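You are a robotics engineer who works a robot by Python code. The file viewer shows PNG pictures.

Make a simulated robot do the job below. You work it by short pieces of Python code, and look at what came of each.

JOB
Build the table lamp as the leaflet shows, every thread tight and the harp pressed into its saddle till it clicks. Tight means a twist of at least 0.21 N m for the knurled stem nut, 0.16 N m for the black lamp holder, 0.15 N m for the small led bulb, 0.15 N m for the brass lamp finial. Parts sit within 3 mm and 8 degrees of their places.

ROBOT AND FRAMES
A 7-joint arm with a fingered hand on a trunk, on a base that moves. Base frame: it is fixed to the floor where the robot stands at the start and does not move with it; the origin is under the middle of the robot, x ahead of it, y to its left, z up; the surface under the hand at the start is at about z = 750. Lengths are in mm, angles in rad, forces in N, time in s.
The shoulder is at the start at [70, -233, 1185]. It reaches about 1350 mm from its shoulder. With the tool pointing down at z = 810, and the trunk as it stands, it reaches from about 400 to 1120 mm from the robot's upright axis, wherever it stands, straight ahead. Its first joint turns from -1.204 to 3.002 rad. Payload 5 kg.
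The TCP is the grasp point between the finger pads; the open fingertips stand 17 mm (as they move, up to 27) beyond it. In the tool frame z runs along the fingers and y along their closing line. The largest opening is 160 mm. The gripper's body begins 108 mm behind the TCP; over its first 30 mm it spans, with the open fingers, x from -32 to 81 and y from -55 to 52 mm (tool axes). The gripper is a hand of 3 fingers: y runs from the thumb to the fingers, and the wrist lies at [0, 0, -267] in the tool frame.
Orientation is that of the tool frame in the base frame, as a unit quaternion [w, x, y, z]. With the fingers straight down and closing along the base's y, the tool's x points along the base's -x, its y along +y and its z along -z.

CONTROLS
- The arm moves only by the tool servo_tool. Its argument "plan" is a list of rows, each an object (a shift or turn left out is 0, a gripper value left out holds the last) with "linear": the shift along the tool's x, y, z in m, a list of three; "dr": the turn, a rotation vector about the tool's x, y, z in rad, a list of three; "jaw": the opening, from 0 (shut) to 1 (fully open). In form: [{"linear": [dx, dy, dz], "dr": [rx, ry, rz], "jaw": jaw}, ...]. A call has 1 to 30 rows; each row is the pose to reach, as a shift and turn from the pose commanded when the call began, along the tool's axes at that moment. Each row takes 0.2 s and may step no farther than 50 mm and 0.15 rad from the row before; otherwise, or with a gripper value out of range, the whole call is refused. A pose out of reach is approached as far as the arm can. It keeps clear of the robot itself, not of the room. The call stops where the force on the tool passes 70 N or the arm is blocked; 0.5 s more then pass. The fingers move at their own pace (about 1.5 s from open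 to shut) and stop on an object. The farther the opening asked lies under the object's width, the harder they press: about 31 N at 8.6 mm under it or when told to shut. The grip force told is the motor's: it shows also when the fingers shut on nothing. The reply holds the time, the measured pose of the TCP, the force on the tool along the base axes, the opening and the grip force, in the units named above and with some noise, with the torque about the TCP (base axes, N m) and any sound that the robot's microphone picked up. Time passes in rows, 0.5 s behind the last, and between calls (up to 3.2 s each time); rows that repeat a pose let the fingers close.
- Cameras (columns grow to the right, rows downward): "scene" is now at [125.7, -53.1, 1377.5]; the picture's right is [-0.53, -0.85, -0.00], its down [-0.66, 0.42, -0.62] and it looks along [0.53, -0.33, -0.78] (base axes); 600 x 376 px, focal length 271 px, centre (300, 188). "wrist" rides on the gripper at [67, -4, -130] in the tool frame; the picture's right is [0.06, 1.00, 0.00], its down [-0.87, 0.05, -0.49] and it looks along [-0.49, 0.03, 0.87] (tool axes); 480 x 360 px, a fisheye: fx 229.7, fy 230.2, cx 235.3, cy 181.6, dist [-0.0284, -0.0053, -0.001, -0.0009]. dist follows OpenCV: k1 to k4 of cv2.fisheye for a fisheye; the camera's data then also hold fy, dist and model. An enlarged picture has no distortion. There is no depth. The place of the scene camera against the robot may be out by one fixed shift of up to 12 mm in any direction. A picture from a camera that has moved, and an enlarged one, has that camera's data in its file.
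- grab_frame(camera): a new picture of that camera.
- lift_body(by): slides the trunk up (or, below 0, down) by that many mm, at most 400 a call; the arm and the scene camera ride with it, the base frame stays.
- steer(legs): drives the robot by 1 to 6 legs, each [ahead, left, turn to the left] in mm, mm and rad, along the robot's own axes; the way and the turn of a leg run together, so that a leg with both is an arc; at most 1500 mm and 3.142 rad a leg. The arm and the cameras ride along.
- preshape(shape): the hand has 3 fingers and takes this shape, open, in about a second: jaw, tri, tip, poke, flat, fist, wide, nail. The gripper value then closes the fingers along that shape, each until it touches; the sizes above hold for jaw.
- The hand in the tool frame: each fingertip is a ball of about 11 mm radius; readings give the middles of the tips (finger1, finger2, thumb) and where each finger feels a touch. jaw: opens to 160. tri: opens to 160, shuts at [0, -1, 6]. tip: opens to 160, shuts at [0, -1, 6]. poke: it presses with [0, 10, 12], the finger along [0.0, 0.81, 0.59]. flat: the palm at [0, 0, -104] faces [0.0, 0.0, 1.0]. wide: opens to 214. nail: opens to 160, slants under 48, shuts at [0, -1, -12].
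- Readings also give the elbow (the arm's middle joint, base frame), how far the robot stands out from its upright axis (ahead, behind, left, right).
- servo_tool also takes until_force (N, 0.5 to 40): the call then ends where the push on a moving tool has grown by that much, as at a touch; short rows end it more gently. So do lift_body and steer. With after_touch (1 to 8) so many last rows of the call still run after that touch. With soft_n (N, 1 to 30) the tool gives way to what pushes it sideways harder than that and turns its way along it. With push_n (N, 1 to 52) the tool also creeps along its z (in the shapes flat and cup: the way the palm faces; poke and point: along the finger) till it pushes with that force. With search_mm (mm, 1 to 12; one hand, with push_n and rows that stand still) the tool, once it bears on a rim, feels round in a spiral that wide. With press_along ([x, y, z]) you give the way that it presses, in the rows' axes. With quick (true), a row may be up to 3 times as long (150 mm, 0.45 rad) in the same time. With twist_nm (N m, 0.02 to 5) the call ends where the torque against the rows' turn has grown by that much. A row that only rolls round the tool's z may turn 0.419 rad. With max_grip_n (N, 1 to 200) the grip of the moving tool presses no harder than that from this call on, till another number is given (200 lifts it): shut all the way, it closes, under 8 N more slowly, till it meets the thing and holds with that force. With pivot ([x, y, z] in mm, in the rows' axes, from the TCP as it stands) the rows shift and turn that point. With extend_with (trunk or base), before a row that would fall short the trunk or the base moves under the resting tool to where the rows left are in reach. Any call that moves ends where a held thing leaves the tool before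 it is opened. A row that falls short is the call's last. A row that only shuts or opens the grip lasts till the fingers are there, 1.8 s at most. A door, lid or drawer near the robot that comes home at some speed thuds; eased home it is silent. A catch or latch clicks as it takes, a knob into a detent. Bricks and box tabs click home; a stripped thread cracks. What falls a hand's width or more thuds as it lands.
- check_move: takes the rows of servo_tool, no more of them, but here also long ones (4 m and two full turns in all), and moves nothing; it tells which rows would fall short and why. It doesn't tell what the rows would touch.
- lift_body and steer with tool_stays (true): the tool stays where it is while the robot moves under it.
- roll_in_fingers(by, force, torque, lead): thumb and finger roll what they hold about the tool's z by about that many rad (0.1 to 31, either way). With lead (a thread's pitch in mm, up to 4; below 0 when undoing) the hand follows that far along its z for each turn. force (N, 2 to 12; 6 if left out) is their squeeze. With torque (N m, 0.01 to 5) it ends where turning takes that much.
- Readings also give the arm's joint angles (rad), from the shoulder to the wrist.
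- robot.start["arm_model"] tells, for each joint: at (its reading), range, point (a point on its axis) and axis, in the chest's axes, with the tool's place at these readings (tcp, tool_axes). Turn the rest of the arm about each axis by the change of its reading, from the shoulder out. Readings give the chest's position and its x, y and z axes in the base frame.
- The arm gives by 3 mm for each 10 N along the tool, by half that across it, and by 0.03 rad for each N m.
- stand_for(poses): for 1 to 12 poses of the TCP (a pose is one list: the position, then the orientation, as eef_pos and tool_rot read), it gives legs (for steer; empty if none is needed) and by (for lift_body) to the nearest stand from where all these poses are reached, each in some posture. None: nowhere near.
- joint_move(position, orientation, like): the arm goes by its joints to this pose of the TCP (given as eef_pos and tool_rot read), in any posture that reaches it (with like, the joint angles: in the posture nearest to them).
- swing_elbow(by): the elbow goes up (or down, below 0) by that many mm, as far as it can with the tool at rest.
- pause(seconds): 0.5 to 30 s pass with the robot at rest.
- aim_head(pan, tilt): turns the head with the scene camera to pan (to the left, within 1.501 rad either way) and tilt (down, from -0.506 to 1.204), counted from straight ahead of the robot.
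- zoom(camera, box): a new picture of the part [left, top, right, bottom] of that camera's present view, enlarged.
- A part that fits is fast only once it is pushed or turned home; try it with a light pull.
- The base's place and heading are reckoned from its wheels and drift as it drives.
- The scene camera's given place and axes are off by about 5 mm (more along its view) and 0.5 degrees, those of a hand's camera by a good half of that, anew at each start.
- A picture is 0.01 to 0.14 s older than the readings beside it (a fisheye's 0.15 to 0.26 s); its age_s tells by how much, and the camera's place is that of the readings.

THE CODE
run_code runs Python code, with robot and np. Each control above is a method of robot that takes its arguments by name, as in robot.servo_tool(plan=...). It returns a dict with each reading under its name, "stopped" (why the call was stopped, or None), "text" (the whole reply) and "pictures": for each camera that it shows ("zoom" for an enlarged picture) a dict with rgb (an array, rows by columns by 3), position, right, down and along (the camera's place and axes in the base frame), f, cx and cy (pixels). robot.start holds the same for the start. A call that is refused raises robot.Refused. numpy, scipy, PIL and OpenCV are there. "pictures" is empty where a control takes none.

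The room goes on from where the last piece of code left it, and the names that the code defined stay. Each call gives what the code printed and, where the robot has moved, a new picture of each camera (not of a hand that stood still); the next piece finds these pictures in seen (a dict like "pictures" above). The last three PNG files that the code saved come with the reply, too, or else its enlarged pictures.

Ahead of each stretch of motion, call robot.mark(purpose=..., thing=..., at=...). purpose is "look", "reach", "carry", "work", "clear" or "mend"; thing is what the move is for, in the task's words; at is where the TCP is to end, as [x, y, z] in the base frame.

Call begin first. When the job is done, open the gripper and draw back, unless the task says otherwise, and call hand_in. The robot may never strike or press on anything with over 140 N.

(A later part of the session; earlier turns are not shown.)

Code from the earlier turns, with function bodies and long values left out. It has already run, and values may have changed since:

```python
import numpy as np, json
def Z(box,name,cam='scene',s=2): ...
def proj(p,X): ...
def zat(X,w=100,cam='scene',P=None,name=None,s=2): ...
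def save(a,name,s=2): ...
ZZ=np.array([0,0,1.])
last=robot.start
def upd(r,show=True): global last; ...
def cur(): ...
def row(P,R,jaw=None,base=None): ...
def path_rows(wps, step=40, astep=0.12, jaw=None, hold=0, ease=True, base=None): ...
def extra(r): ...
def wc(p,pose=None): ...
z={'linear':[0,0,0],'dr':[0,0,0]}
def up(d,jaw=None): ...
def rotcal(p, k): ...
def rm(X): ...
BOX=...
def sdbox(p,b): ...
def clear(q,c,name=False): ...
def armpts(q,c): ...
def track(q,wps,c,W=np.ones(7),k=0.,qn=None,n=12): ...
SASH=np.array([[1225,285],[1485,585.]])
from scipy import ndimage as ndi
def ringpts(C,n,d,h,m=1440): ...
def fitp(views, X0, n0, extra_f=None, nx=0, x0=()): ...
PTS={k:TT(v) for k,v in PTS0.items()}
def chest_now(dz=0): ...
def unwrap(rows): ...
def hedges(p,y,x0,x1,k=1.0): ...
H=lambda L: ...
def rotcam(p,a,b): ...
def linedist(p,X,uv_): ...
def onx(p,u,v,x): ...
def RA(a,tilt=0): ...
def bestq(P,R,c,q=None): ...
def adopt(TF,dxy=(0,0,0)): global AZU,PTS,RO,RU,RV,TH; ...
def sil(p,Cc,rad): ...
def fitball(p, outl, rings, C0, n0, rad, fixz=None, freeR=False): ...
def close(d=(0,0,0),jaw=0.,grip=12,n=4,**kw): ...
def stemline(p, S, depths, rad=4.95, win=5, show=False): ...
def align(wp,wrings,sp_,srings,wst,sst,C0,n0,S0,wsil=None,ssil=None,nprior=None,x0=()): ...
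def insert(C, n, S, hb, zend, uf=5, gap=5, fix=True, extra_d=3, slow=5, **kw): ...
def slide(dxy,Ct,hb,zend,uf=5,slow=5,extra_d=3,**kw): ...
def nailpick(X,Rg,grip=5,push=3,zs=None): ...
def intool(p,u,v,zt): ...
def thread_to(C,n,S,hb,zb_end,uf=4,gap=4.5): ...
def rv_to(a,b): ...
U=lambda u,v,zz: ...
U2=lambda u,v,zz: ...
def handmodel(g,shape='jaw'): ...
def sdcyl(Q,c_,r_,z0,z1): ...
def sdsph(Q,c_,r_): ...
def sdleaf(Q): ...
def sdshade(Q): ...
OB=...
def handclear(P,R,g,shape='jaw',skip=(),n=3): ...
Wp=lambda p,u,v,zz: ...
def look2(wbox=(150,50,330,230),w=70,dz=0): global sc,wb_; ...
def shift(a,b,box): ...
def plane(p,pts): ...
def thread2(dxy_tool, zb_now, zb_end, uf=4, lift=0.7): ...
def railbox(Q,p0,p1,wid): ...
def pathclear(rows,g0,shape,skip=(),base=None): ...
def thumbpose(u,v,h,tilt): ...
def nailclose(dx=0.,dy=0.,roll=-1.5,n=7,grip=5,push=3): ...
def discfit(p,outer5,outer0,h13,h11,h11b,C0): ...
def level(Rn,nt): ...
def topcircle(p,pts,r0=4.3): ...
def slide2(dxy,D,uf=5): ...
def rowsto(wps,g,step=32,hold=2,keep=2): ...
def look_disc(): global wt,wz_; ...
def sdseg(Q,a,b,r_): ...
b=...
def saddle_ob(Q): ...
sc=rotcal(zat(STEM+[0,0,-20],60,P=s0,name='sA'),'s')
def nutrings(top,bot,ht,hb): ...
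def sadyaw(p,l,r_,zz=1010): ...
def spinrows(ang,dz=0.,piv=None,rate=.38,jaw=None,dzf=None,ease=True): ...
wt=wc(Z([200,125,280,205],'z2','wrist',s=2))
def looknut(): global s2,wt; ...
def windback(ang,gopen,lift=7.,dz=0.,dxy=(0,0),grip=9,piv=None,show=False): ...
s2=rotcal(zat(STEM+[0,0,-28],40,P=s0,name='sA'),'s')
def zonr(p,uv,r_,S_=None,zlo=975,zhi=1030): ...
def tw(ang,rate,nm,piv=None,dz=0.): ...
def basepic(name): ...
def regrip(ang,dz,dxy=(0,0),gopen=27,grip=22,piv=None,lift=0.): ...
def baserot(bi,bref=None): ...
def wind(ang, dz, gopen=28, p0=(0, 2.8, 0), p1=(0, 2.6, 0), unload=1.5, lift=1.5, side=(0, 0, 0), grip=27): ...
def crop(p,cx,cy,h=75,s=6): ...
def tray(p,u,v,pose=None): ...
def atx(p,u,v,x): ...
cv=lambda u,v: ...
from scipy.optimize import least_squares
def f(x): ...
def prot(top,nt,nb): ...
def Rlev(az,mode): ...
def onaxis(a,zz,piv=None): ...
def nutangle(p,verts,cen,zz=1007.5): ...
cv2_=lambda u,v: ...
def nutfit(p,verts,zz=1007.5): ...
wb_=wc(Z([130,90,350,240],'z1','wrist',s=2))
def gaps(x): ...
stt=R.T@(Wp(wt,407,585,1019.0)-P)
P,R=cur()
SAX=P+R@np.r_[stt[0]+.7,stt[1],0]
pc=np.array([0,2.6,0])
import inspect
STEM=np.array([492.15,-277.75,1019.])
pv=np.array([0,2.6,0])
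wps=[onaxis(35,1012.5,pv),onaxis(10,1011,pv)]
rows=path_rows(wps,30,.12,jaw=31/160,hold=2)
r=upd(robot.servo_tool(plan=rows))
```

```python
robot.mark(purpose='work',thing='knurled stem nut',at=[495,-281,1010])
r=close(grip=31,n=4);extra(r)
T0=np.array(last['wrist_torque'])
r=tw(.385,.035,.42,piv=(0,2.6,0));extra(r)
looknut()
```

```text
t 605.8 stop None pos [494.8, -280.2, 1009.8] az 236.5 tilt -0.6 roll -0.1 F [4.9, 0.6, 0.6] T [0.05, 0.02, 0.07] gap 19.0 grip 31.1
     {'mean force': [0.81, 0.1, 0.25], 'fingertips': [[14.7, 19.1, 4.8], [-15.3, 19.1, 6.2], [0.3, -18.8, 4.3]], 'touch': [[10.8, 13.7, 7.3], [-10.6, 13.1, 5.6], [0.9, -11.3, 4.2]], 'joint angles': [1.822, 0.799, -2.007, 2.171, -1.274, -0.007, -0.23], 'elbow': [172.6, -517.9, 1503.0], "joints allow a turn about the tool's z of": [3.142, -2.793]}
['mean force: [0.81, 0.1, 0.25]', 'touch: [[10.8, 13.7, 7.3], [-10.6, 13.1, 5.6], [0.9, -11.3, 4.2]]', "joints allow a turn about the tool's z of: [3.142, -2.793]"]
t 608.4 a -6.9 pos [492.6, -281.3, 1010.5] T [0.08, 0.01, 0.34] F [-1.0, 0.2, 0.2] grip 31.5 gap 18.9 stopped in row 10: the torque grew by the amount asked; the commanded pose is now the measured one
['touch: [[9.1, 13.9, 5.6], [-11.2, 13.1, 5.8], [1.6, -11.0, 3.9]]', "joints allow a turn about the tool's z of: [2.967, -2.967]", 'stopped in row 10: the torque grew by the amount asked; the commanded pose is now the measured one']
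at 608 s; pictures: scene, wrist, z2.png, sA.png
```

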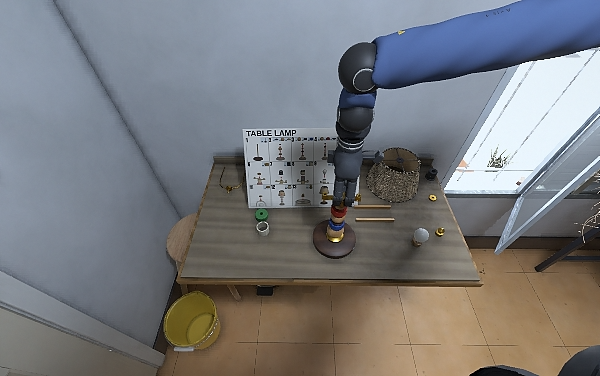

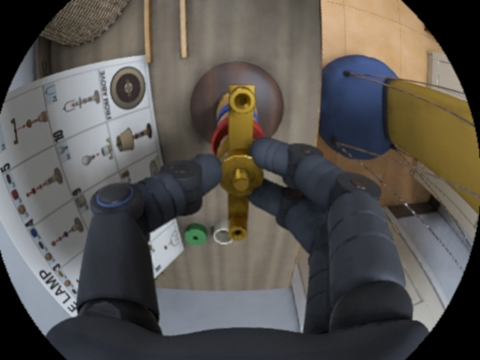

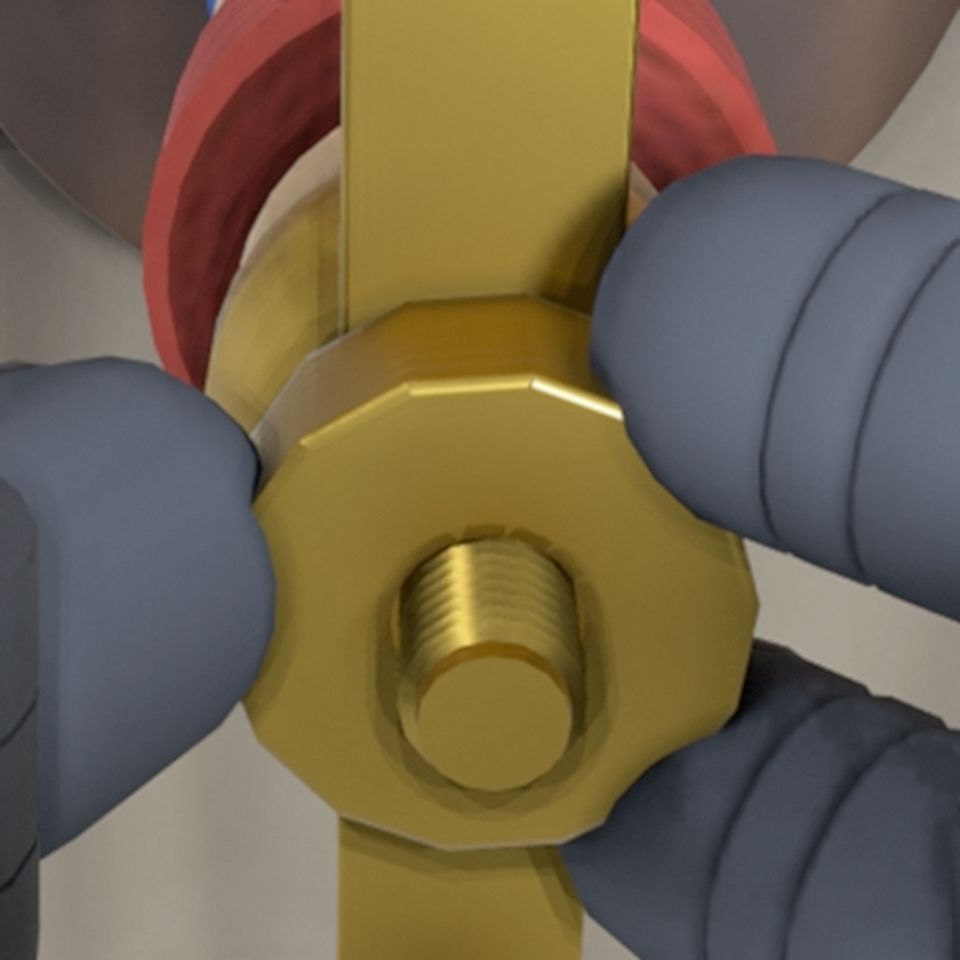

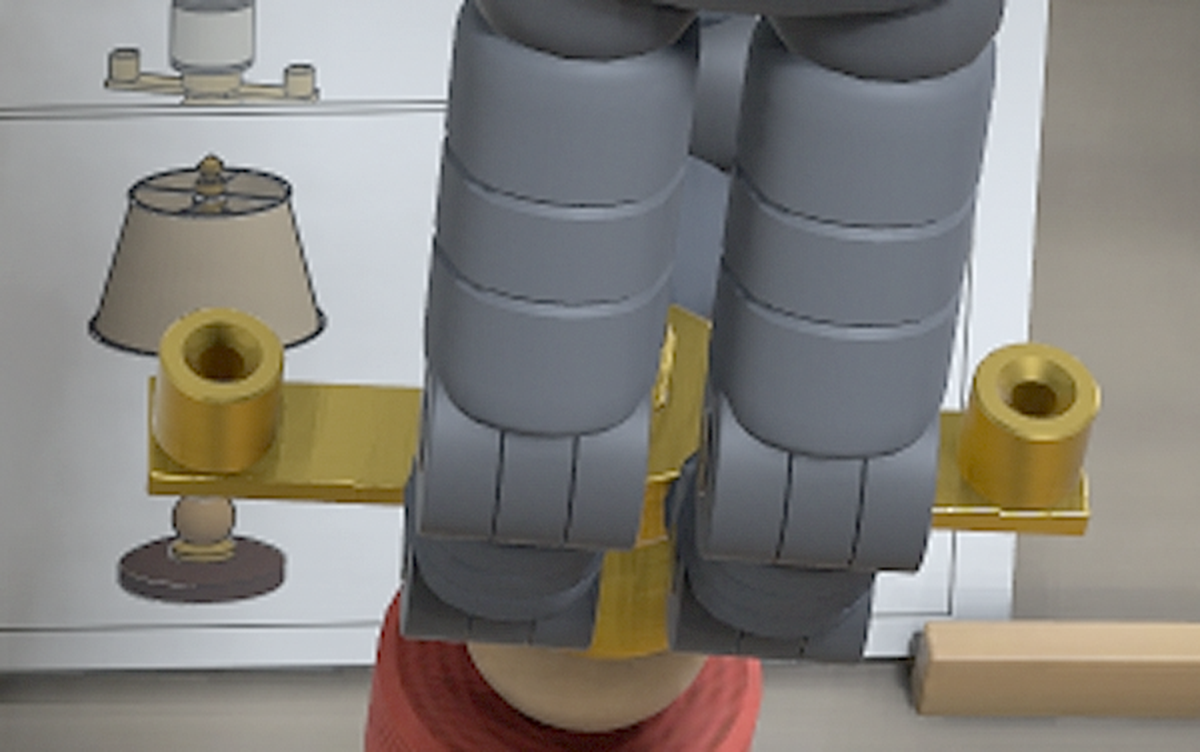

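```python
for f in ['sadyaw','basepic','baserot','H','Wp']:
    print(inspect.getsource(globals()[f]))
print(nutfit(wt,[(304,446),(409,391),(533,384),(756,605),(445,846),(340,815),(258,738)]))
try:
    print('sad',sadyaw(s2,(221,355),(1037,391)))
except Exception as e: print(e)
b=basepic();print(baserot(b))
```

```text
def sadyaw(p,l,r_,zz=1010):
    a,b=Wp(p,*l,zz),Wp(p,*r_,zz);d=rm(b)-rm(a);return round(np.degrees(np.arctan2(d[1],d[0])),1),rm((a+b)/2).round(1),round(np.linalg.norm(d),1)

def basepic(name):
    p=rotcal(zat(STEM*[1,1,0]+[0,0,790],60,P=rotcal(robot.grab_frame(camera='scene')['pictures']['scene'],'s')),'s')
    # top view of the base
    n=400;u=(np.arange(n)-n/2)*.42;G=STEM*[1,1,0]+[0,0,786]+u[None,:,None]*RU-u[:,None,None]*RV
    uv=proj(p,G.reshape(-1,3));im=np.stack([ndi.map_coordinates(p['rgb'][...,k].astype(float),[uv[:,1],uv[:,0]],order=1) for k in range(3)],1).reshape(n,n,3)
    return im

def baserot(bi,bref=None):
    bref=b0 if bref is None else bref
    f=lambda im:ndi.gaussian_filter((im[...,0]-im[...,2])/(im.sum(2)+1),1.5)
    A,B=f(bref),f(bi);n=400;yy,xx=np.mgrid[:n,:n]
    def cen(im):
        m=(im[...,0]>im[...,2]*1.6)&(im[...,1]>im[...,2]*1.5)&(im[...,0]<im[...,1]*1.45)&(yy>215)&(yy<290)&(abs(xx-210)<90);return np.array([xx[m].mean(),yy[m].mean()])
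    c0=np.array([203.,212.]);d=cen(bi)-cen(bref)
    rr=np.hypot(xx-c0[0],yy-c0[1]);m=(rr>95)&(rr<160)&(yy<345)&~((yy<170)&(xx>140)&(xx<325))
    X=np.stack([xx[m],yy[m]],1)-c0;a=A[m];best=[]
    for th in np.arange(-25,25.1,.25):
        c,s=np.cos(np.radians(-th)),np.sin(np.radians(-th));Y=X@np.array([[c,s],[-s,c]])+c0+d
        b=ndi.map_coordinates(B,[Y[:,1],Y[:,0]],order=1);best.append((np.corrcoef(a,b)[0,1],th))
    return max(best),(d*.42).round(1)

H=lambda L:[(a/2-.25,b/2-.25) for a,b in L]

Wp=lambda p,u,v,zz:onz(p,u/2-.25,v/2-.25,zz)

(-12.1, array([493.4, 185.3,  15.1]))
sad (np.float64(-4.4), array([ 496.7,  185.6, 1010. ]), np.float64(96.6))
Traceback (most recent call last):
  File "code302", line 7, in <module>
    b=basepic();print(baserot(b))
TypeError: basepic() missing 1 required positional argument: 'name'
at 608 s; pictures: none, as the robot has not moved
```

```python
Snew=STEM.copy();STEM=np.array([497.6,-277.3,1019.5]);b=basepic('b');print(baserot(b));STEM=Snew
sc0=rotcal(robot.grab_frame(camera='scene')['pictures']['scene'],'s')
ph=rotcal(zat(PTS['holder']*[1,1,0]+[0,0,785],50,P=sc0,name='sH'),'s');save(np.clip((ph['rgb']/255.)**.55*290,0,255),'sH',2)
print(PTS)
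```

```text
((np.float64(0.9870290113653553), np.float64(1.0)), array([3.8, 2.1]))
{'ballL': array([827.8 , -41.4 , 809.11]), 'ballM': array([ 374.1 , -429.97,  796.36]), 'ballS': array([ 271.05, -638.67,  785.01]), 'blue': array([ 341.94, -508.11,  784.47]), 'cap': array([712.28,  12.57, 776.83]), 'cupA': array([680.01, -46.53, 779.32]), 'cupB': array([588.29, -77.61, 780.04]), 'disc3': array([ 152.79, -483.04,  768.95]), 'discL': array([795.45,  98.12, 769.49]), 'discM': array([ 466.05, -449.86,  768.88]), 'foot': array([ 494.82, -280.07,  788.23]), 'green': array([ 747.4 , -158.02,  784.07]), 'holder': array([ 400.56, -798.65,  800.68]), 'hub': array([ 498.23, -652.54,  895.76]), 'neck': array([907.54, -78.82, 778.39]), 'nut': array([ 568.97, -152.67,  774.67]), 'red': array([ 655.92, -186.78,  784.41]), 'sad': array([634.22, -62.16, 765.79]), 'sleeve': array([ 692.96, -121.65,  795.83]), 'top': array([ 495.48, -280.  , 1019.53]), 'washer': array([ 337.91, -697.28,  769.12]), 'bulb': array([ 279.79, -472.72,  817.  ]), 'finial': array([ 243.16, -562.29,  790.  ]), 'harp': array([ 998.75, -139.61,  770.  ])}
at 608 s; pictures: sH.png
```

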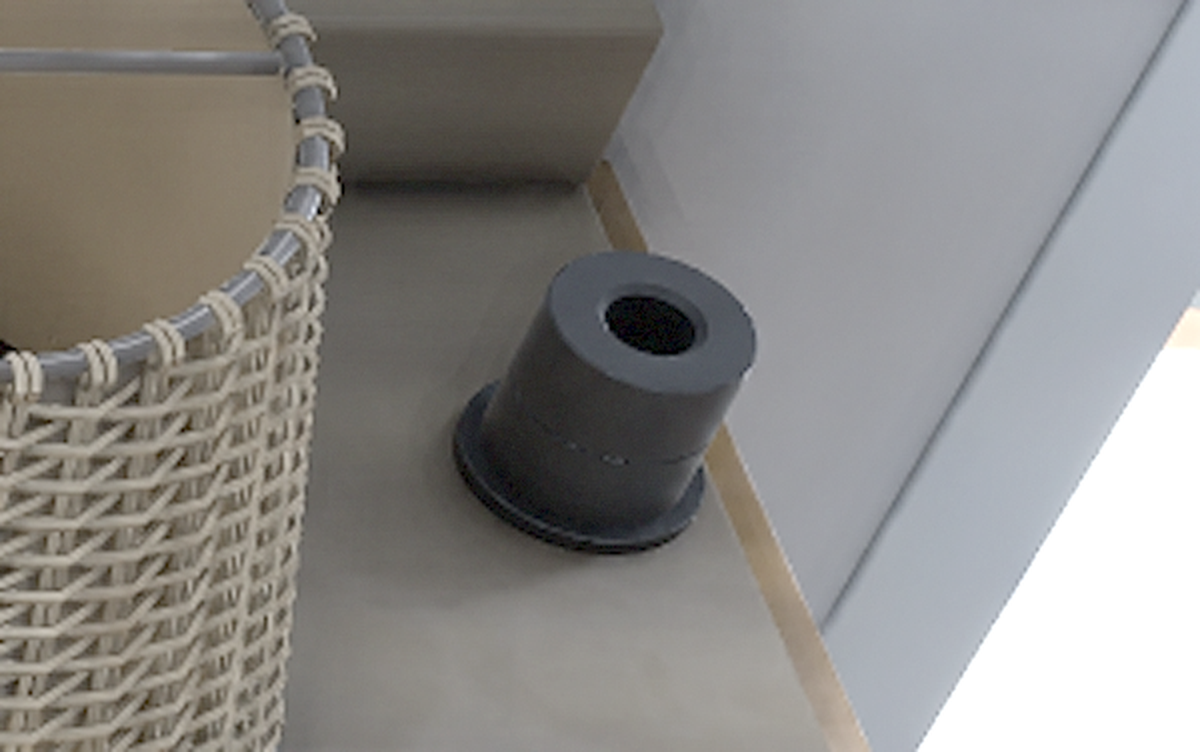

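```python
top=[(546,300),(565,266),(612,251),(680,264),(735,297),(757,342),(741,377),(690,393),(630,382),(570,346)]
Q=np.array([Wp(ph,*v,800.5) for v in top]);r_=least_squares(lambda x:np.hypot(*(Q[:,:2]-x[:2]).T)-x[2],[*Q[:,:2].mean(0),18]);print(r_.x,rm(np.r_[r_.x[:2],800]))
hole=[(607,313),(630,296),(670,303),(696,336),(672,355),(630,344)]
Q=np.array([Wp(ph,*v,798.5) for v in hole]);r2=least_squares(lambda x:np.hypot(*(Q[:,:2]-x[:2]).T)-x[2],[*Q[:,:2].mean(0),7]);print(r2.x)
HO=np.r_[r_.x[:2],800.5]
c=chest_now();q0=np.array(last['joint angles'])
for a in (-90,-60,-30,0,30,60,90,150,180):
    R=RA(a);P=np.r_[HO[:2],793]-R@[0,2.5,0]
    m,q=bestq(P,R,c,q0);print(a,round(m,2),None if q is None else (q.round(2),clear(q,c,True)),handclear(P,R,60,'jaw',('holder',)))
```

```text
[ 397.41 -799.59   17.21] [936.61 477.63 800.  ]
[ 397.4  -801.12    7.26]
-90 0.45 (array([ 1.46,  0.9 , -2.1 ,  0.93, -1.01,  0.29,  0.32]), (-48, 'ours')) [(16.6, 'shade'), (67.5, 'back'), (75.9, 'washer')]
-60 0.43 (array([ 1.47,  0.89, -2.13,  0.93, -1.  ,  0.31, -0.19]), (-48, 'ours')) [(16.3, 'shade'), (58.7, 'washer'), (62.0, 'back')]
-30 0.43 (array([ 1.44,  0.9 , -2.06,  0.92, -1.04,  0.27, -0.75]), (-49, 'ours')) [(28.8, 'shade'), (37.6, 'back'), (46.0, 'wall')]
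0 0.45 (array([ 1.46,  0.89, -2.1 ,  0.93, -1.01,  0.29, -1.25]), (-50, 'ours')) [(28.8, 'back'), (36.7, 'wall'), (48.7, 'shade')]
30 0.42 (array([ 1.43,  0.9 , -2.04,  0.92, -1.04,  0.27, -1.8 ]), (-52, 'ours')) [(35.6, 'back'), (46.0, 'wall'), (54.0, 'shade')]
60 0.45 (array([ 1.46,  0.89, -2.1 ,  0.94, -1.01,  0.29, -2.29]), (-53, 'ours')) [(29.8, 'shade'), (39.1, 'wall'), (54.8, 'back')]
90 0.27 (array([ 1.53,  0.87, -2.27,  0.97, -0.92,  0.36, -2.73]), (-53, 'ours')) [(8.6, 'shade'), (33.4, 'wall'), (72.9, 'back')]
150 0.06 (array([ 1.62,  0.83, -2.5 ,  1.02, -0.76,  0.45,  2.64]), (-52, 'ours')) [(30.0, 'back'), (35.6, 'shade'), (50.5, 'wall')]
180 0.44 (array([ 1.45,  0.91, -2.06,  0.94, -1.03,  0.27,  1.89]), (-50, 'ours')) [(21.6, 'shade'), (30.6, 'back'), (50.2, 'wall')]
at 608 s; pictures: none, as the robot has not moved
```

```python
print(BOX,SASH)
def clearall(q,c):
    S=armpts(q,c);P=rm(S[:,:3]);ds={k:round((sdbox(P,b)-S[:,3]).min()) for k,b in BOX.items()}
    d=SASH[1]-SASH[0];t=np.clip((P[:,:2]-SASH[0])@d/(d@d),0,1);dd=np.linalg.norm(P[:,:2]-SASH[0]-t[:,None]*d,axis=1)
    ds['sash']=round((np.hypot(dd,np.maximum(480-P[:,2],0))-S[:,3]-30).min());return ds
P,R=cur();Rh=RA(15)
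Pg=np.r_[HO[:2],793]-Rh@[0,2.5,0]
wps=[(P+[0,0,28],R),(P+[0,0,50]+.06*(Pg-P)*[1,1,0],RA(-5)),(P*.5+Pg*.5+[0,0,130],RA(5)),(Pg*[1,1,0]+(P-Pg)*[.12,.12,0]+[0,0,960],RA(13)),(Pg+[0,0,105],Rh),(Pg+[0,0,62],Rh)]
qs=track(q0,wps,c)
for q in qs[::12]:print(q.round(2),clearall(q,c))
rows=rowsto(wps,58,step=42,hold=2,keep=0)
rows=[dict(z,jaw=34/160)]+rows
for i in (1,2,3):rows[i]['jaw']=(36+4*i)/160
print(len(rows),pathclear(rows,19,'jaw',('holder',)))
print(robot.check_move(plan=rows)['text'])
```

```text
{'top': ([1780, -800, 685], [2520, 520, 1100]), 'tray': ([1765, -700, 630], [2300, -35, 700]), 'fleg': ([1812, 428, 0], [1845, 462, 700]), 'rleg': ([2440, 436, 0], [2470, 465, 700]), 'bar': ([1812, 437, 138], [2470, 464, 164]), 'skirt': ([0, np.float64(590.9791621380951), 0], [2600, 700, 142]), 'wall': ([0, 606, 0], [2700, 900, 2500]), 'wall2': ([2492, -2000, 0], [2900, 900, 2500]), 'floor': ([-2000, -3000, -500], [4000, 2000, 0]), 'bin': ([1440, -680, 0], [1750, -360, 480]), 'ours': ([-20, 31, 690], [945, 600, 1050]), 'straw': ([1700, 380, 560], [1860, 590, 800]), 'dresser': ([-500, -1600, 0], [1400, -1040, 1500])} [[1225.  285.]
 [1485.  585.]]
[ 1.82  0.8  -2.    2.17 -1.28 -0.    0.06] {'top': 908, 'tray': 1128, 'fleg': 1190, 'rleg': 1704, 'bar': 1585, 'skirt': 1114, 'wall': 369, 'wall2': 1534, 'floor': 1183, 'bin': 1148, 'ours': 133, 'straw': 1033, 'dresser': 610, 'sash': 274}
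[ 1.85  0.82 -1.99  2.18 -1.3   0.04  0.05] {'top': 905, 'tray': 1130, 'fleg': 1195, 'rleg': 1704, 'bar': 1593, 'skirt': 1137, 'wall': 369, 'wall2': 1525, 'floor': 1208, 'bin': 1148, 'ours': 158, 'straw': 1037, 'dresser': 610, 'sash': 270}
[ 1.89  0.87 -1.99  2.15 -1.32  0.08 -0.06] {'top': 887, 'tray': 1116, 'fleg': 1188, 'rleg': 1691, 'bar': 1591, 'skirt': 1152, 'wall': 354, 'wall2': 1501, 'floor': 1230, 'bin': 1145, 'ours': 180, 'straw': 1030, 'dresser': 610, 'sash': 258}
[ 1.9   1.05 -2.09  1.79 -1.31  0.11 -0.77] {'top': 807, 'tray': 1038, 'fleg': 1136, 'rleg': 1627, 'bar': 1500, 'skirt': 1089, 'wall': 226, 'wall2': 1424, 'floor': 1202, 'bin': 1102, 'ours': 152, 'straw': 979, 'dresser': 610, 'sash': 241}
[ 1.79  1.01 -2.19  1.3  -1.19  0.22 -1.32] {'top': 808, 'tray': 1029, 'fleg': 1000, 'rleg': 1585, 'bar': 1329, 'skirt': 998, 'wall': 115, 'wall2': 1440, 'floor': 1130, 'bin': 1091, 'ours': 80, 'straw': 855, 'dresser': 610, 'sash': 219}
[ 1.67  0.94 -2.22  1.06 -1.09  0.32 -1.47] {'top': 801, 'tray': 1017, 'fleg': 925, 'rleg': 1517, 'bar': 1247, 'skirt': 932, 'wall': 80, 'wall2': 1471, 'floor': 1068, 'bin': 1086, 'ours': 18, 'straw': 782, 'dresser': 610, 'sash': 213}
[ 1.61  0.92 -2.22  1.02 -1.03  0.33 -1.46] {'top': 798, 'tray': 1001, 'fleg': 908, 'rleg': 1506, 'bar': 1216, 'skirt': 889, 'wall': 80, 'wall2': 1480, 'floor': 1025, 'bin': 1074, 'ours': -25, 'straw': 767, 'dresser': 610, 'sash': 218}
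20 [(-1.9, 'lamp'), (13.1, 'saddle'), (27.1, 'lamp'), (32.0, 'saddle'), (37.2, 'saddle'), (66.4, 'saddle'), (68.5, 'leaflet'), (80.7, 'leaflet'), (105.8, 'leaflet'), (105.8, 'shade'), (94.0, 'shade'), (79.8, 'shade'), (64.4, 'shade'), (60.8, 'shade'), (52.4, 'wall'), (39.5, 'wall'), (39.5, 'wall'), (39.5, 'wall'), (39.5, 'wall'), (39.5, 'wall')]
every row is in reach
fingertips at the last pose, as now bent (base frame): [[373.0, -805.0, 850.0], [387.0, -778.0, 849.0], [413.0, -810.0, 851.0]]
at 608 s; pictures: scene, wrist
```

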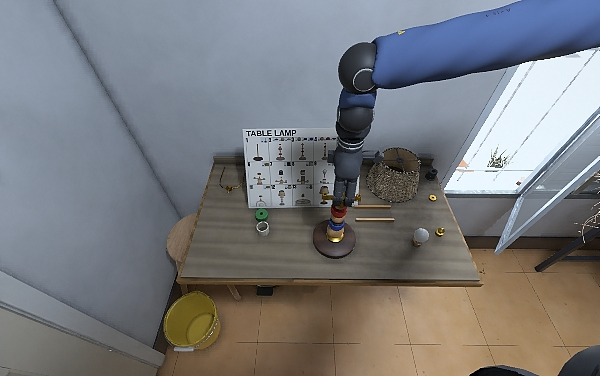

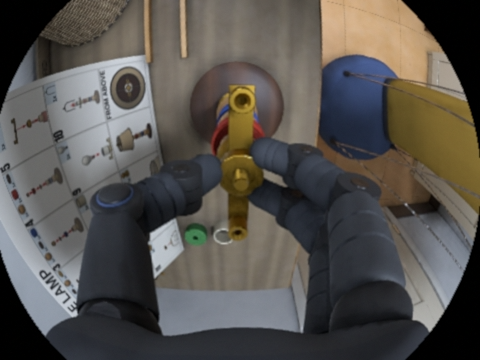

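```python
P,R=cur()
robot.mark(purpose='clear',thing='knurled stem nut',at=[float(v) for v in P+[0,0,35]])
rows=[dict(z,jaw=34/160),dict(up(10),jaw=40/160),dict(up(32),jaw=46/160)] if callable(up) else None
print(rows)
r=upd(robot.servo_tool(plan=rows));extra(r)
P,R=cur()
if P[2]>1030:
    robot.mark(purpose='reach',thing='black lamp holder',at=[float(v) for v in Pg])
    wps=[(P+[0,0,18]+.06*(Pg-P)*[1,1,0],RA(-5)),(P*.5+Pg*.5+[0,0,115],RA(5)),(Pg*[1,1,0]+(P-Pg)*[.12,.12,0]+[0,0,960],RA(13)),(Pg+[0,0,100],Rh),(Pg+[0,0,55],Rh)]
    rows=rowsto(wps,58,step=42,hold=2,keep=0)
    r=upd(robot.servo_tool(plan=rows));extra(r)
    wh=wc(Z([170,90,310,230],'z1','wrist',s=2));save(np.clip((wh['rgb']/255.)**.55*280,0,255),'z1',2)
    ph2=rotcal(zat(HO,70,P=rotcal(robot.grab_frame(camera='scene')['pictures']['scene'],'s'),name='sH'),'s');save(np.clip((ph2['rgb']/255.)**.55*290,0,255),'sH',2)
```

```text
[{'linear': [0, 0, 0], 'dr': [0, 0, 0], 'jaw': 0.2125}, {'linear': [7.000559524274246e-05, -1.7436337848564107e-05, -0.009999739756151515], 'dr': [0.0, 0.0, 0.0], 'jaw': 0.25}, {'linear': [0.00022401790477677585, -5.579628111540515e-05, -0.03199916721968485], 'dr': [0.0, 0.0, 0.0], 'jaw': 0.2875}]
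t 611.0 stop None pos [492.5, -279.6, 1039.8] az 218.8 tilt -0.4 roll -0.1 F [-0.8, 0.6, 0.4] T [0.05, 0.0, -0.01] gap 47.7 grip 0.1
     {'fingertips': [[15.0, 34.0, 6.0], [-14.7, 33.7, 5.8], [0.4, -35.0, 3.9]], 'joint angles': [1.915, 0.789, -2.061, 2.189, -1.246, 0.051, 0.094], 'elbow': [169.3, -513.6, 1540.9], "joints allow a turn about the tool's z of": [2.967, -3.142]}
["joints allow a turn about the tool's z of: [2.967, -3.142]"]
t 614.9 stop None pos [403.1, -802.6, 852.0] az 241.4 tilt 0.3 roll -0.0 F [0.3, -1.0, -0.3] T [-0.01, -0.02, 0.03] gap 59.1 grip 0.0
     {'mean force': [0.48, -0.59, -0.16], 'fingertips': [[14.9, 39.2, 5.5], [-14.9, 38.4, 5.9], [0.1, -41.3, 4.2]], 'joint angles': [1.597, 0.927, -2.175, 1.04, -1.054, 0.293, -1.464], 'elbow': [105.7, -538.0, 1404.3], "joints allow a turn about the tool's z of": [4.712, -1.745]}
['mean force: [0.48, -0.59, -0.16]', "joints allow a turn about the tool's z of: [4.712, -1.745]"]
at 615 s; pictures: scene, wrist, z1.png, sH.png
```

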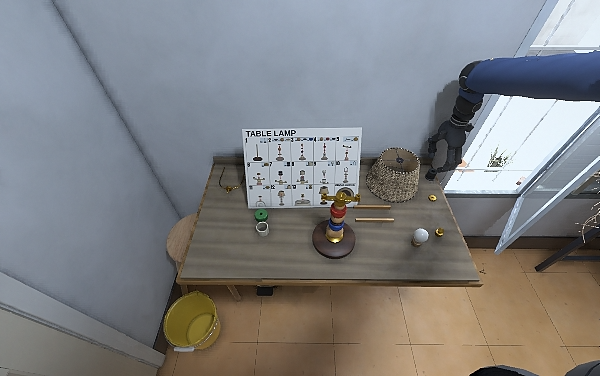

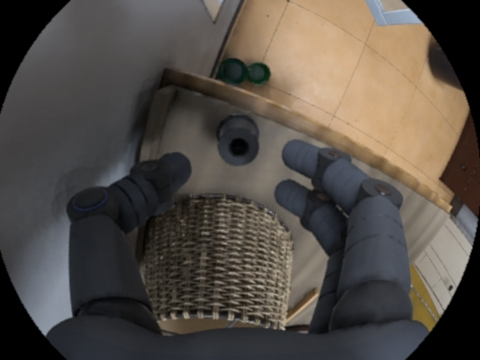

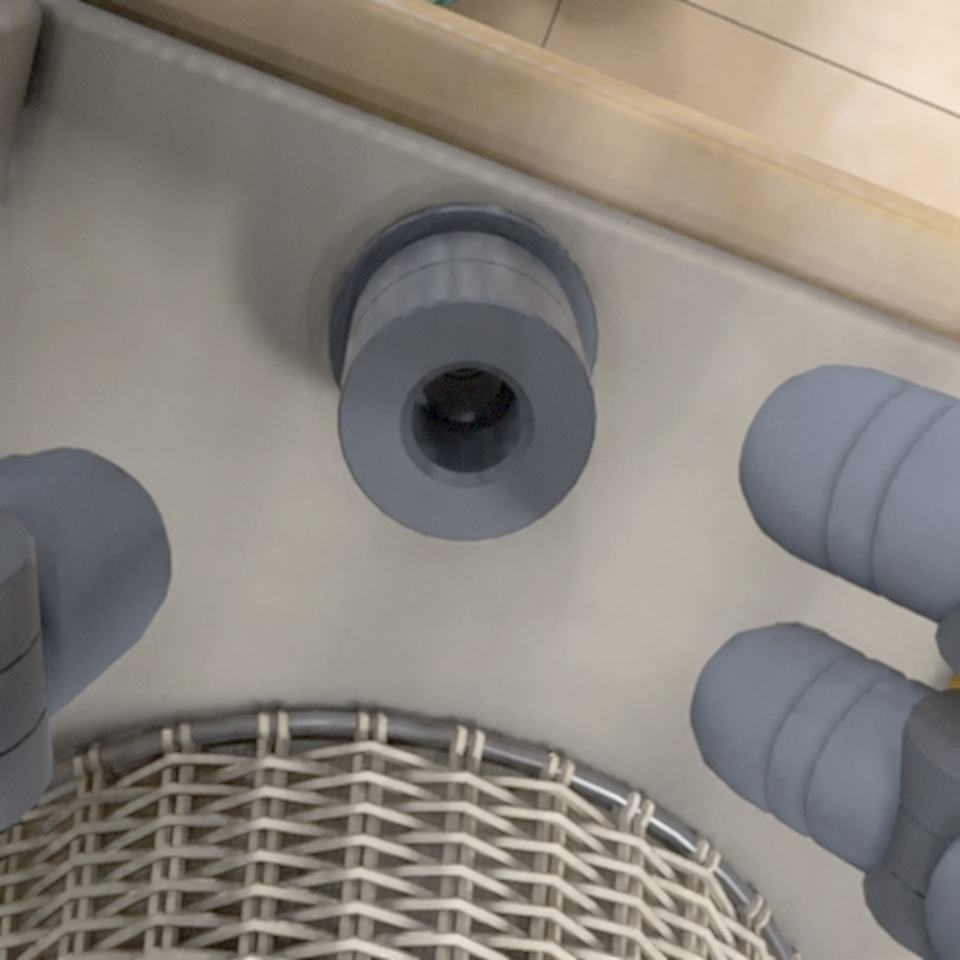

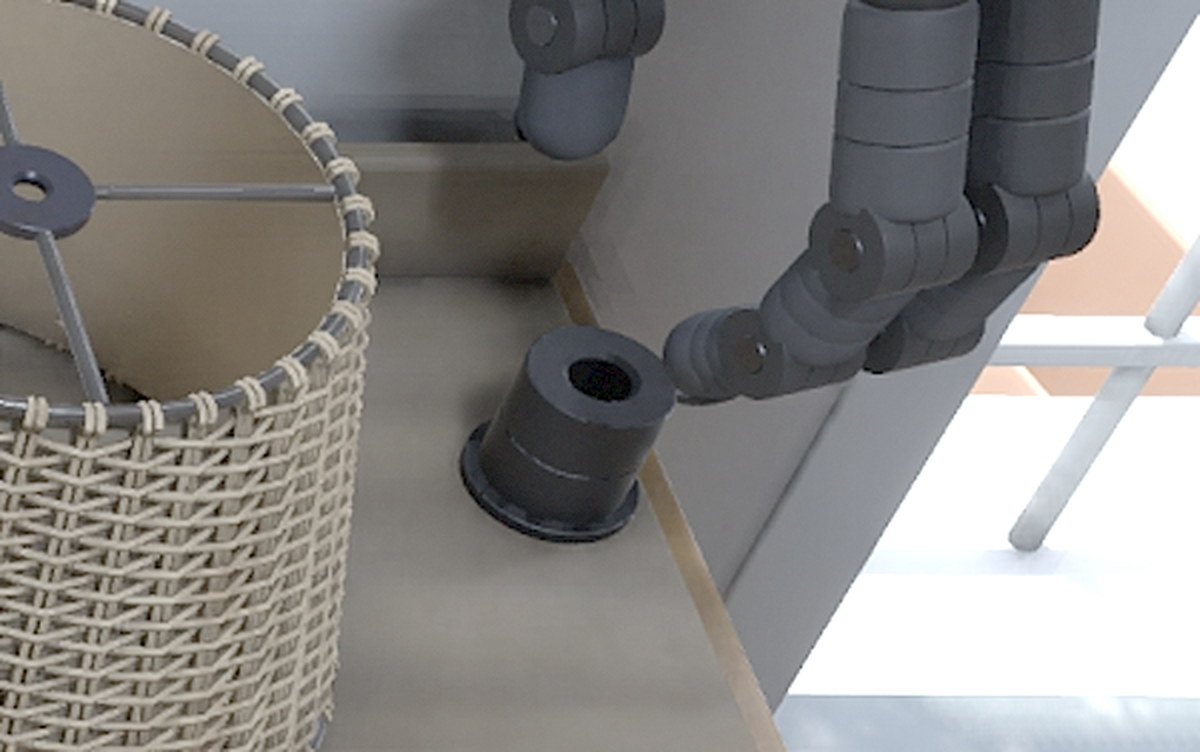

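```python
def edgepts(p,C,d,h,n=ZZ,k=24,w=5,sel=None):
    # snap a projected ring to the nearest strong edge
    im=ndi.gaussian_filter(p['rgb'].astype(float)**.6,(.7,.7,0));q=np.array(proj(p,ringpts(np.array(C,float),n,d,h,k+1)))[:-1];c0=q.mean(0);out=[]
    for i,u in enumerate(q):
        t=q[(i+1)%k]-q[i-1];nn=np.array([t[1],-t[0]]);nn/=np.linalg.norm(nn);s=np.arange(-w,w+.01,.1);L=u+s[:,None]*nn
        v=np.stack([ndi.map_coordinates(im[...,j],[L[:,1],L[:,0]],order=1) for j in range(3)],1);g=np.linalg.norm(np.gradient(v,axis=0),axis=1);out.append(L[g.argmax()])
    return np.array(out)
topw=[(467,302),(540,322),(585,370),(595,418),(575,483),(525,527),(470,540),(410,526),(358,482),(339,418),(350,370),(395,324)]
flw=[(467,204),(530,219),(580,266),(597,330),(330,330),(348,268),(400,221)]
tops=[(527,365),(545,336),(583,326),(635,340),(676,397),(660,421),(620,429),(560,411)]
fls=[(462,462),(480,503),(530,534),(580,541),(625,523),(640,490)]
views=[(wh,[(lambda x:x[0],lambda x:x[1],H(topw)),(lambda x:x[2],3,H(flw))])]
C,n,xx,e=fitp(views,np.r_[HO[:2],762.4],ZZ,extra_f=lambda C,n,x:[(C[2]-762.4)*3,n[0]*500,n[1]*500],nx=3,x0=(35,38,43));print(C,n,xx,e)
P,R=cur();print('in tool',R.T@(C+[0,0,38]-P))
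views2=views+[(ph2,[(lambda x:x[0],lambda x:x[1],H(tops)),(lambda x:x[2],0,H(fls))])]
C2,n,xx,e=fitp(views2,np.r_[HO[:2],762.4],ZZ,extra_f=lambda C,n,x:[(C[2]-762.4)*3,n[0]*500,n[1]*500],nx=3,x0=(35,38,43));print(C2,n,xx,e)
```

```text
[ 400.77 -800.96  762.4 ] [0. 0. 1.] [34.11 39.4  41.84] 1.08
in tool [-0.09  2.85 51.6 ]
[ 400.22 -800.66  763.29] [0. 0. 1.] [34.54 36.68 42.43] 6.76
at 615 s; pictures: none, as the robot has not moved
```

```python
P,R=cur();Pg=np.r_[C[:2],795.]-Rh@[-.4,2.7,0]
rows=path_rows([(Pg,Rh)],26,.12,jaw=44/160,hold=1)
rows[0]['jaw']=54/160;rows[1]['jaw']=48/160
r=upd(robot.servo_tool(plan=rows));extra(r)
r=close(grip=14,n=4);extra(r)
wh1=wc(Z([190,115,290,225],'z1','wrist',s=2));save(np.clip((wh1['rgb']/255.)**.55*280,0,255),'z1',2)
ph2=rotcal(zat(HO,70,P=rotcal(robot.grab_frame(camera='scene')['pictures']['scene'],'s'),name='sH'),'s');save(np.clip((ph2['rgb']/255.)**.55*290,0,255),'sH',2)
```

```text
t 616.8 stop None pos [402.8, -802.1, 793.6] az 241.4 tilt -0.2 roll -0.0 F [0.6, -0.6, 0.0] T [0.01, -0.02, -0.01] gap 44.2 grip 0.0
     {'fingertips': [[15.2, 31.4, 6.6], [-15.5, 33.1, 6.4], [-1.0, -33.7, 4.6]], 'joint angles': [1.503, 0.892, -2.164, 0.972, -0.988, 0.298, -1.463], 'elbow': [125.0, -533.9, 1369.1], "joints allow a turn about the tool's z of": [4.887, -1.745]}
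["joints allow a turn about the tool's z of: [4.887, -1.745]"]
t 618.7 stop None pos [402.8, -802.0, 793.6] az 241.4 tilt -0.2 roll -0.0 F [0.0, -0.6, 0.0] T [0.01, 0.0, 0.0] gap 25.6 grip 11.8
     {'mean force': [-0.03, 0.05, 0.1], 'fingertips': [[15.2, 20.6, 6.3], [-15.3, 23.4, 5.5], [-0.1, -24.1, 4.1]], 'touch': [[8.9, 15.4, 6.2], [-12.1, 17.5, 4.9], [-1.3, -14.6, 5.4]], 'joint angles': [1.503, 0.892, -2.164, 0.972, -0.988, 0.298, -1.463], 'elbow': [125.0, -533.9, 1369.1], "joints allow a turn about the tool's z of": [4.887, -1.745]}
['mean force: [-0.03, 0.05, 0.1]', 'touch: [[8.9, 15.4, 6.2], [-12.1, 17.5, 4.9], [-1.3, -14.6, 5.4]]', "joints allow a turn about the tool's z of: [4.887, -1.745]"]
at 619 s; pictures: scene, wrist, z1.png, sH.png
```

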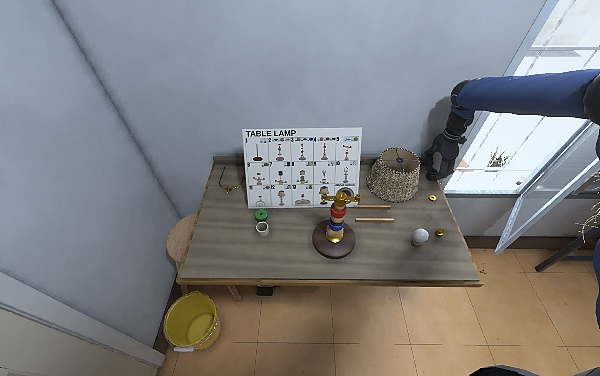

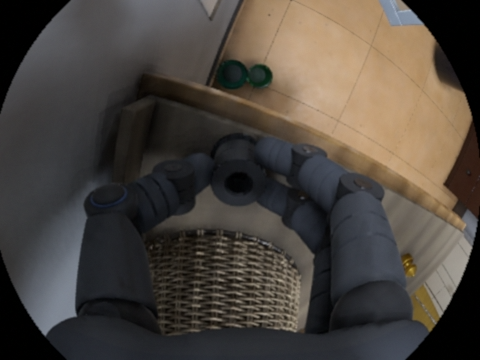

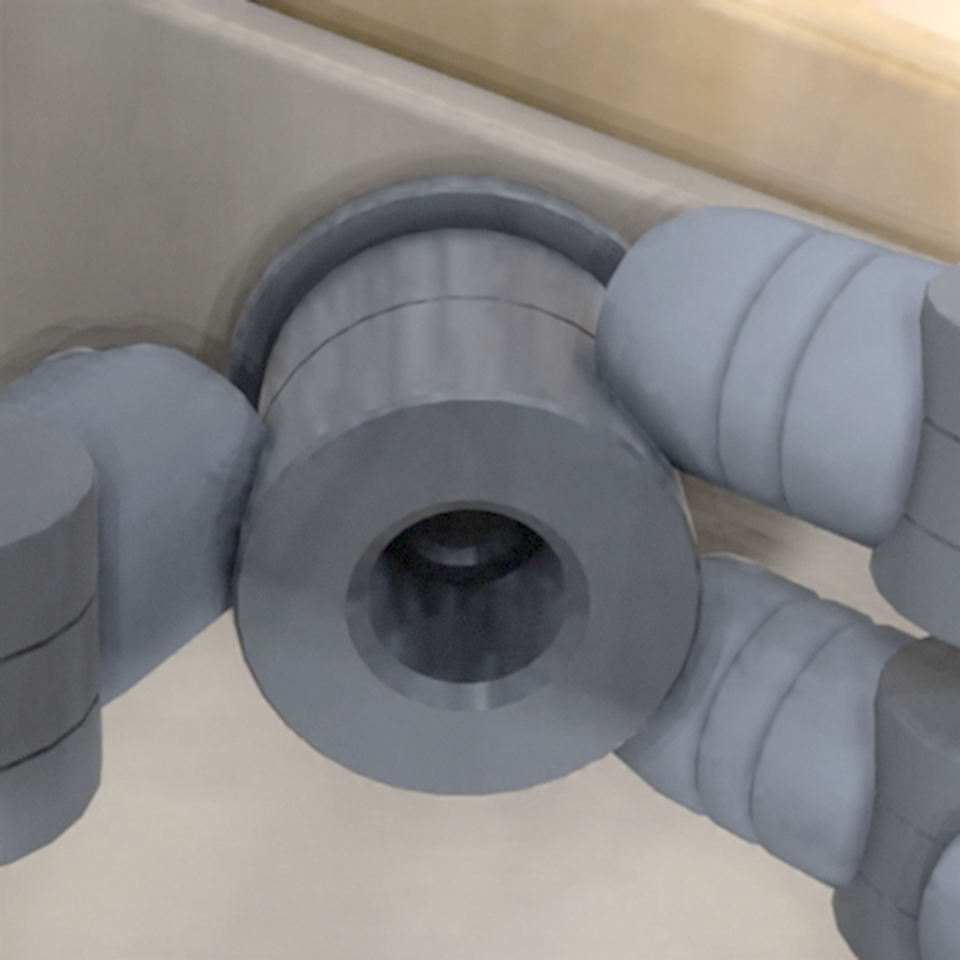

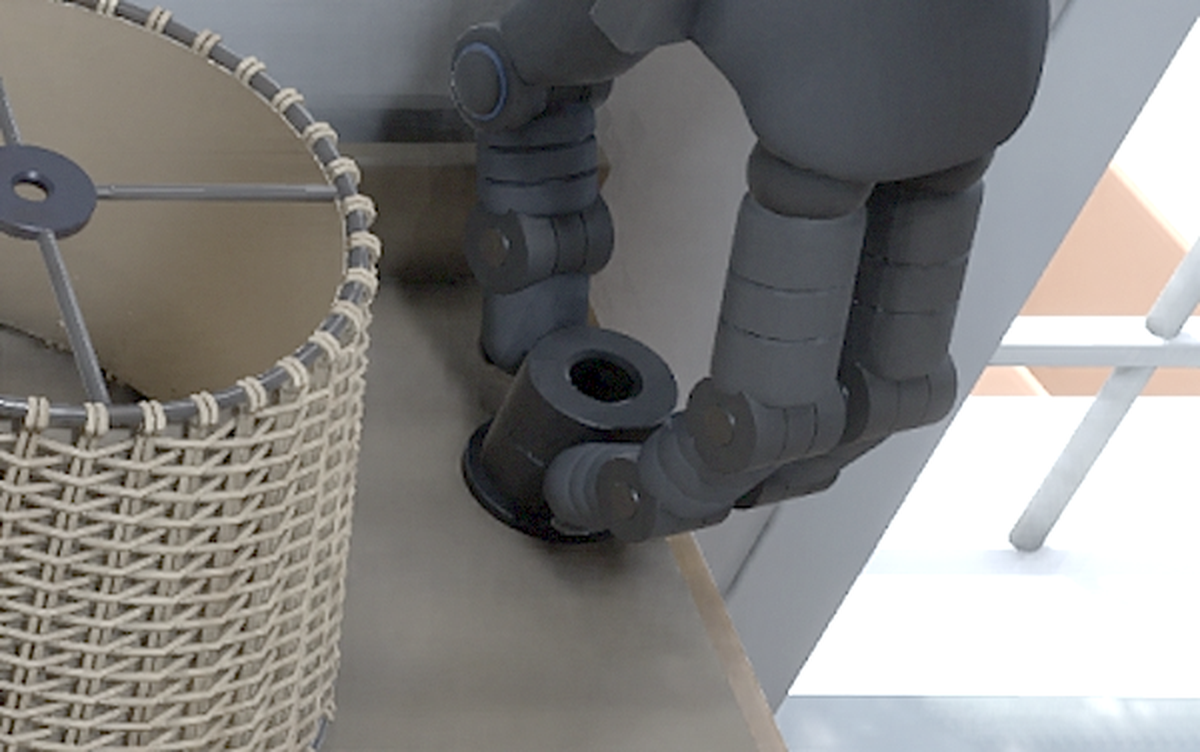

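```python
topw1=[(468,399),(570,418),(660,474),(699,590),(668,700),(580,771),(470,795),(350,770),(268,695),(237,590),(270,478),(360,420)]
flw1=[(465,175),(560,198),(620,236),(231,370),(262,275),(350,205)]
seam=[(462,296),(540,309),(595,336),(380,312),(300,364),(270,400)]
views=[(wh1,[(lambda x:x[0],lambda x:x[1],H(topw1)),(lambda x:x[2],3,H(flw1)),(lambda x:x[0],lambda x:x[3],H(seam))])]
C1,n,xx,e=fitp(views,np.r_[C[:2],762.4],ZZ,extra_f=lambda C,n,x:[(C[2]-762.4)*3,n[0]*500,n[1]*500],nx=4,x0=(35,38,43,20));print(C1,n,xx,e)
P,R=cur();Ht=R.T@(C1-P);Hn=R.T@ZZ;HD=xx;print('bottom centre in tool',Ht,Hn)
OB.pop('holder',None);STK=1008
Rs=RA(150);Rs=level(Rs,Hn)
Ps=np.r_[SAX[:2],1019+13]-Rs@Ht
robot.mark(purpose='carry',thing='black lamp holder',at=[float(v) for v in Ps-[0,0,19]])
wps=[(P+[0,0,40],R),(P+[0,0,150]+(Ps-P)*[.07,.07,0],RA(30)),(P*[.55,.55,0]+Ps*[.45,.45,0]+[0,0,1060],RA(80)),(P*[.12,.12,0]+Ps*[.88,.88,0]+[0,0,1088],RA(135)),(Ps+[0,0,12],Rs),(Ps,Rs)]
rows=path_rows(wps,40,.13,hold=2);print(len(rows),pathclear(rows,26,'jaw'))
print([ (q.round(2),clearall(q,chest_now())['wall'],clearall(q,chest_now())['sash']) for q in track(np.array(last['joint angles']),wps,chest_now())[::12]])
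t=robot.check_move(plan=rows)['text'];print(t)
```

```text
[ 401.64 -800.18  762.4 ] [-0.  0.  1.] [33.98 40.01 41.48 21.02] 3.48
bottom centre in tool [-1.13  1.91 31.2 ] [ 0. -0. -1.]
24 [(43.2, 'wall'), (45.0, 'wall'), (52.4, 'wall'), (61.6, 'shade'), (60.8, 'shade'), (69.6, 'shade'), (87.3, 'shade'), (106.1, 'shade'), (122.2, 'shade'), (117.8, 'leaflet'), (105.5, 'leaflet'), (98.7, 'leaflet'), (95.8, 'leaflet'), (102.7, 'leaflet'), (104.8, 'leaflet'), (87.2, 'saddle'), (70.1, 'saddle'), (61.9, 'saddle'), (56.8, 'lamp'), (48.4, 'lamp'), (42.2, 'lamp'), (31.3, 'lamp'), (31.3, 'lamp'), (31.3, 'lamp')]
[(array([ 1.5 ,  0.89, -2.16,  0.97, -0.99,  0.3 , -1.46]), 80, 224), (array([ 1.55,  0.91, -2.17,  1.  , -1.03,  0.3 , -1.47]), 77, 218), (array([ 1.76,  0.99, -2.2 ,  1.22, -1.16,  0.26, -1.66]), 98, 213), (array([ 2.02,  1.03, -2.21,  1.76, -1.28,  0.17, -2.1 ]), 211, 243), (array([ 2.06,  0.86, -2.15,  2.14, -1.24,  0.15, -2.53]), 339, 263), (array([ 2.03,  0.78, -2.13,  2.21, -1.2 ,  0.12, -2.65]), 375, 284), (array([ 2.01,  0.78, -2.14,  2.2 , -1.19,  0.1 , -2.65]), 375, 283)]
every row is in reach
fingertips at the last pose, as now bent (base frame): [[513.0, -292.0, 1055.0], [485.0, -303.0, 1055.0], [486.0, -253.0, 1057.0]]
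at 619 s; pictures: scene, wrist
```

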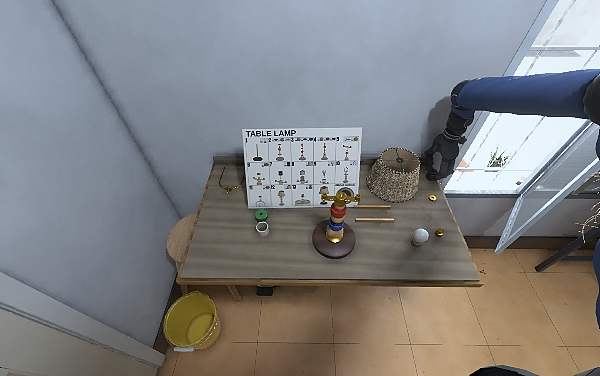

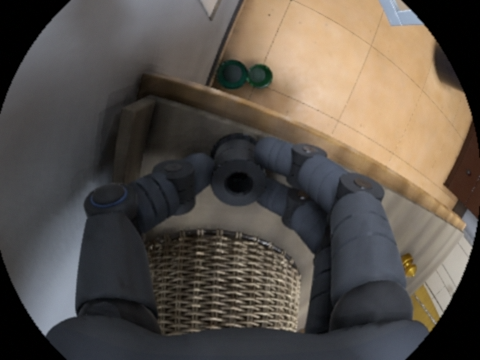

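```python
Ps2=Ps+[0,0,12]
wps=[(P+[0,0,40],R),(P+[0,0,150]+(Ps-P)*[.07,.07,0],RA(30)),(P*[.55,.55,0]+Ps*[.45,.45,0]+[0,0,1060],RA(80)),(P*[.12,.12,0]+Ps*[.88,.88,0]+[0,0,1092],RA(135)),(Ps2,Rs)]
rows=path_rows(wps,40,.13,hold=3)
r=upd(robot.servo_tool(plan=rows));extra(r)
look2((170,80,310,230),56,12)
save(np.clip((wb_['rgb']/255.)**.6*280,0,255),'z1',2);save(np.clip((sc['rgb']/255.)**.6*290,0,255),'sA',2)
```

```text
t 624.4 stop None pos [492.2, -276.5, 1074.3] az 16.1 tilt -0.0 roll 0.0 F [-0.2, 0.1, 0.1] T [0.01, -0.01, -0.02] gap 24.8 grip 14.2
     {'mean force': [0.03, 0.36, -0.36], 'fingertips': [[15.2, 20.6, 6.3], [-15.3, 23.4, 5.5], [0.3, -24.3, 4.9]], 'touch': [[9.8, 14.7, 6.2], [-12.1, 17.5, 6.5], [-0.9, -15.3, 4.6]], 'joint angles': [2.018, 0.784, -2.105, 2.21, -1.22, 0.124, -2.637], 'elbow': [157.9, -500.1, 1579.2], "joints allow a turn about the tool's z of": [5.585, -0.349]}
['mean force: [0.03, 0.36, -0.36]', 'touch: [[9.8, 14.7, 6.2], [-12.1, 17.5, 6.5], [-0.9, -15.3, 4.6]]', "joints allow a turn about the tool's z of: [5.585, -0.349]"]
at 624 s; pictures: scene, wrist, z1.png, sA.png
```

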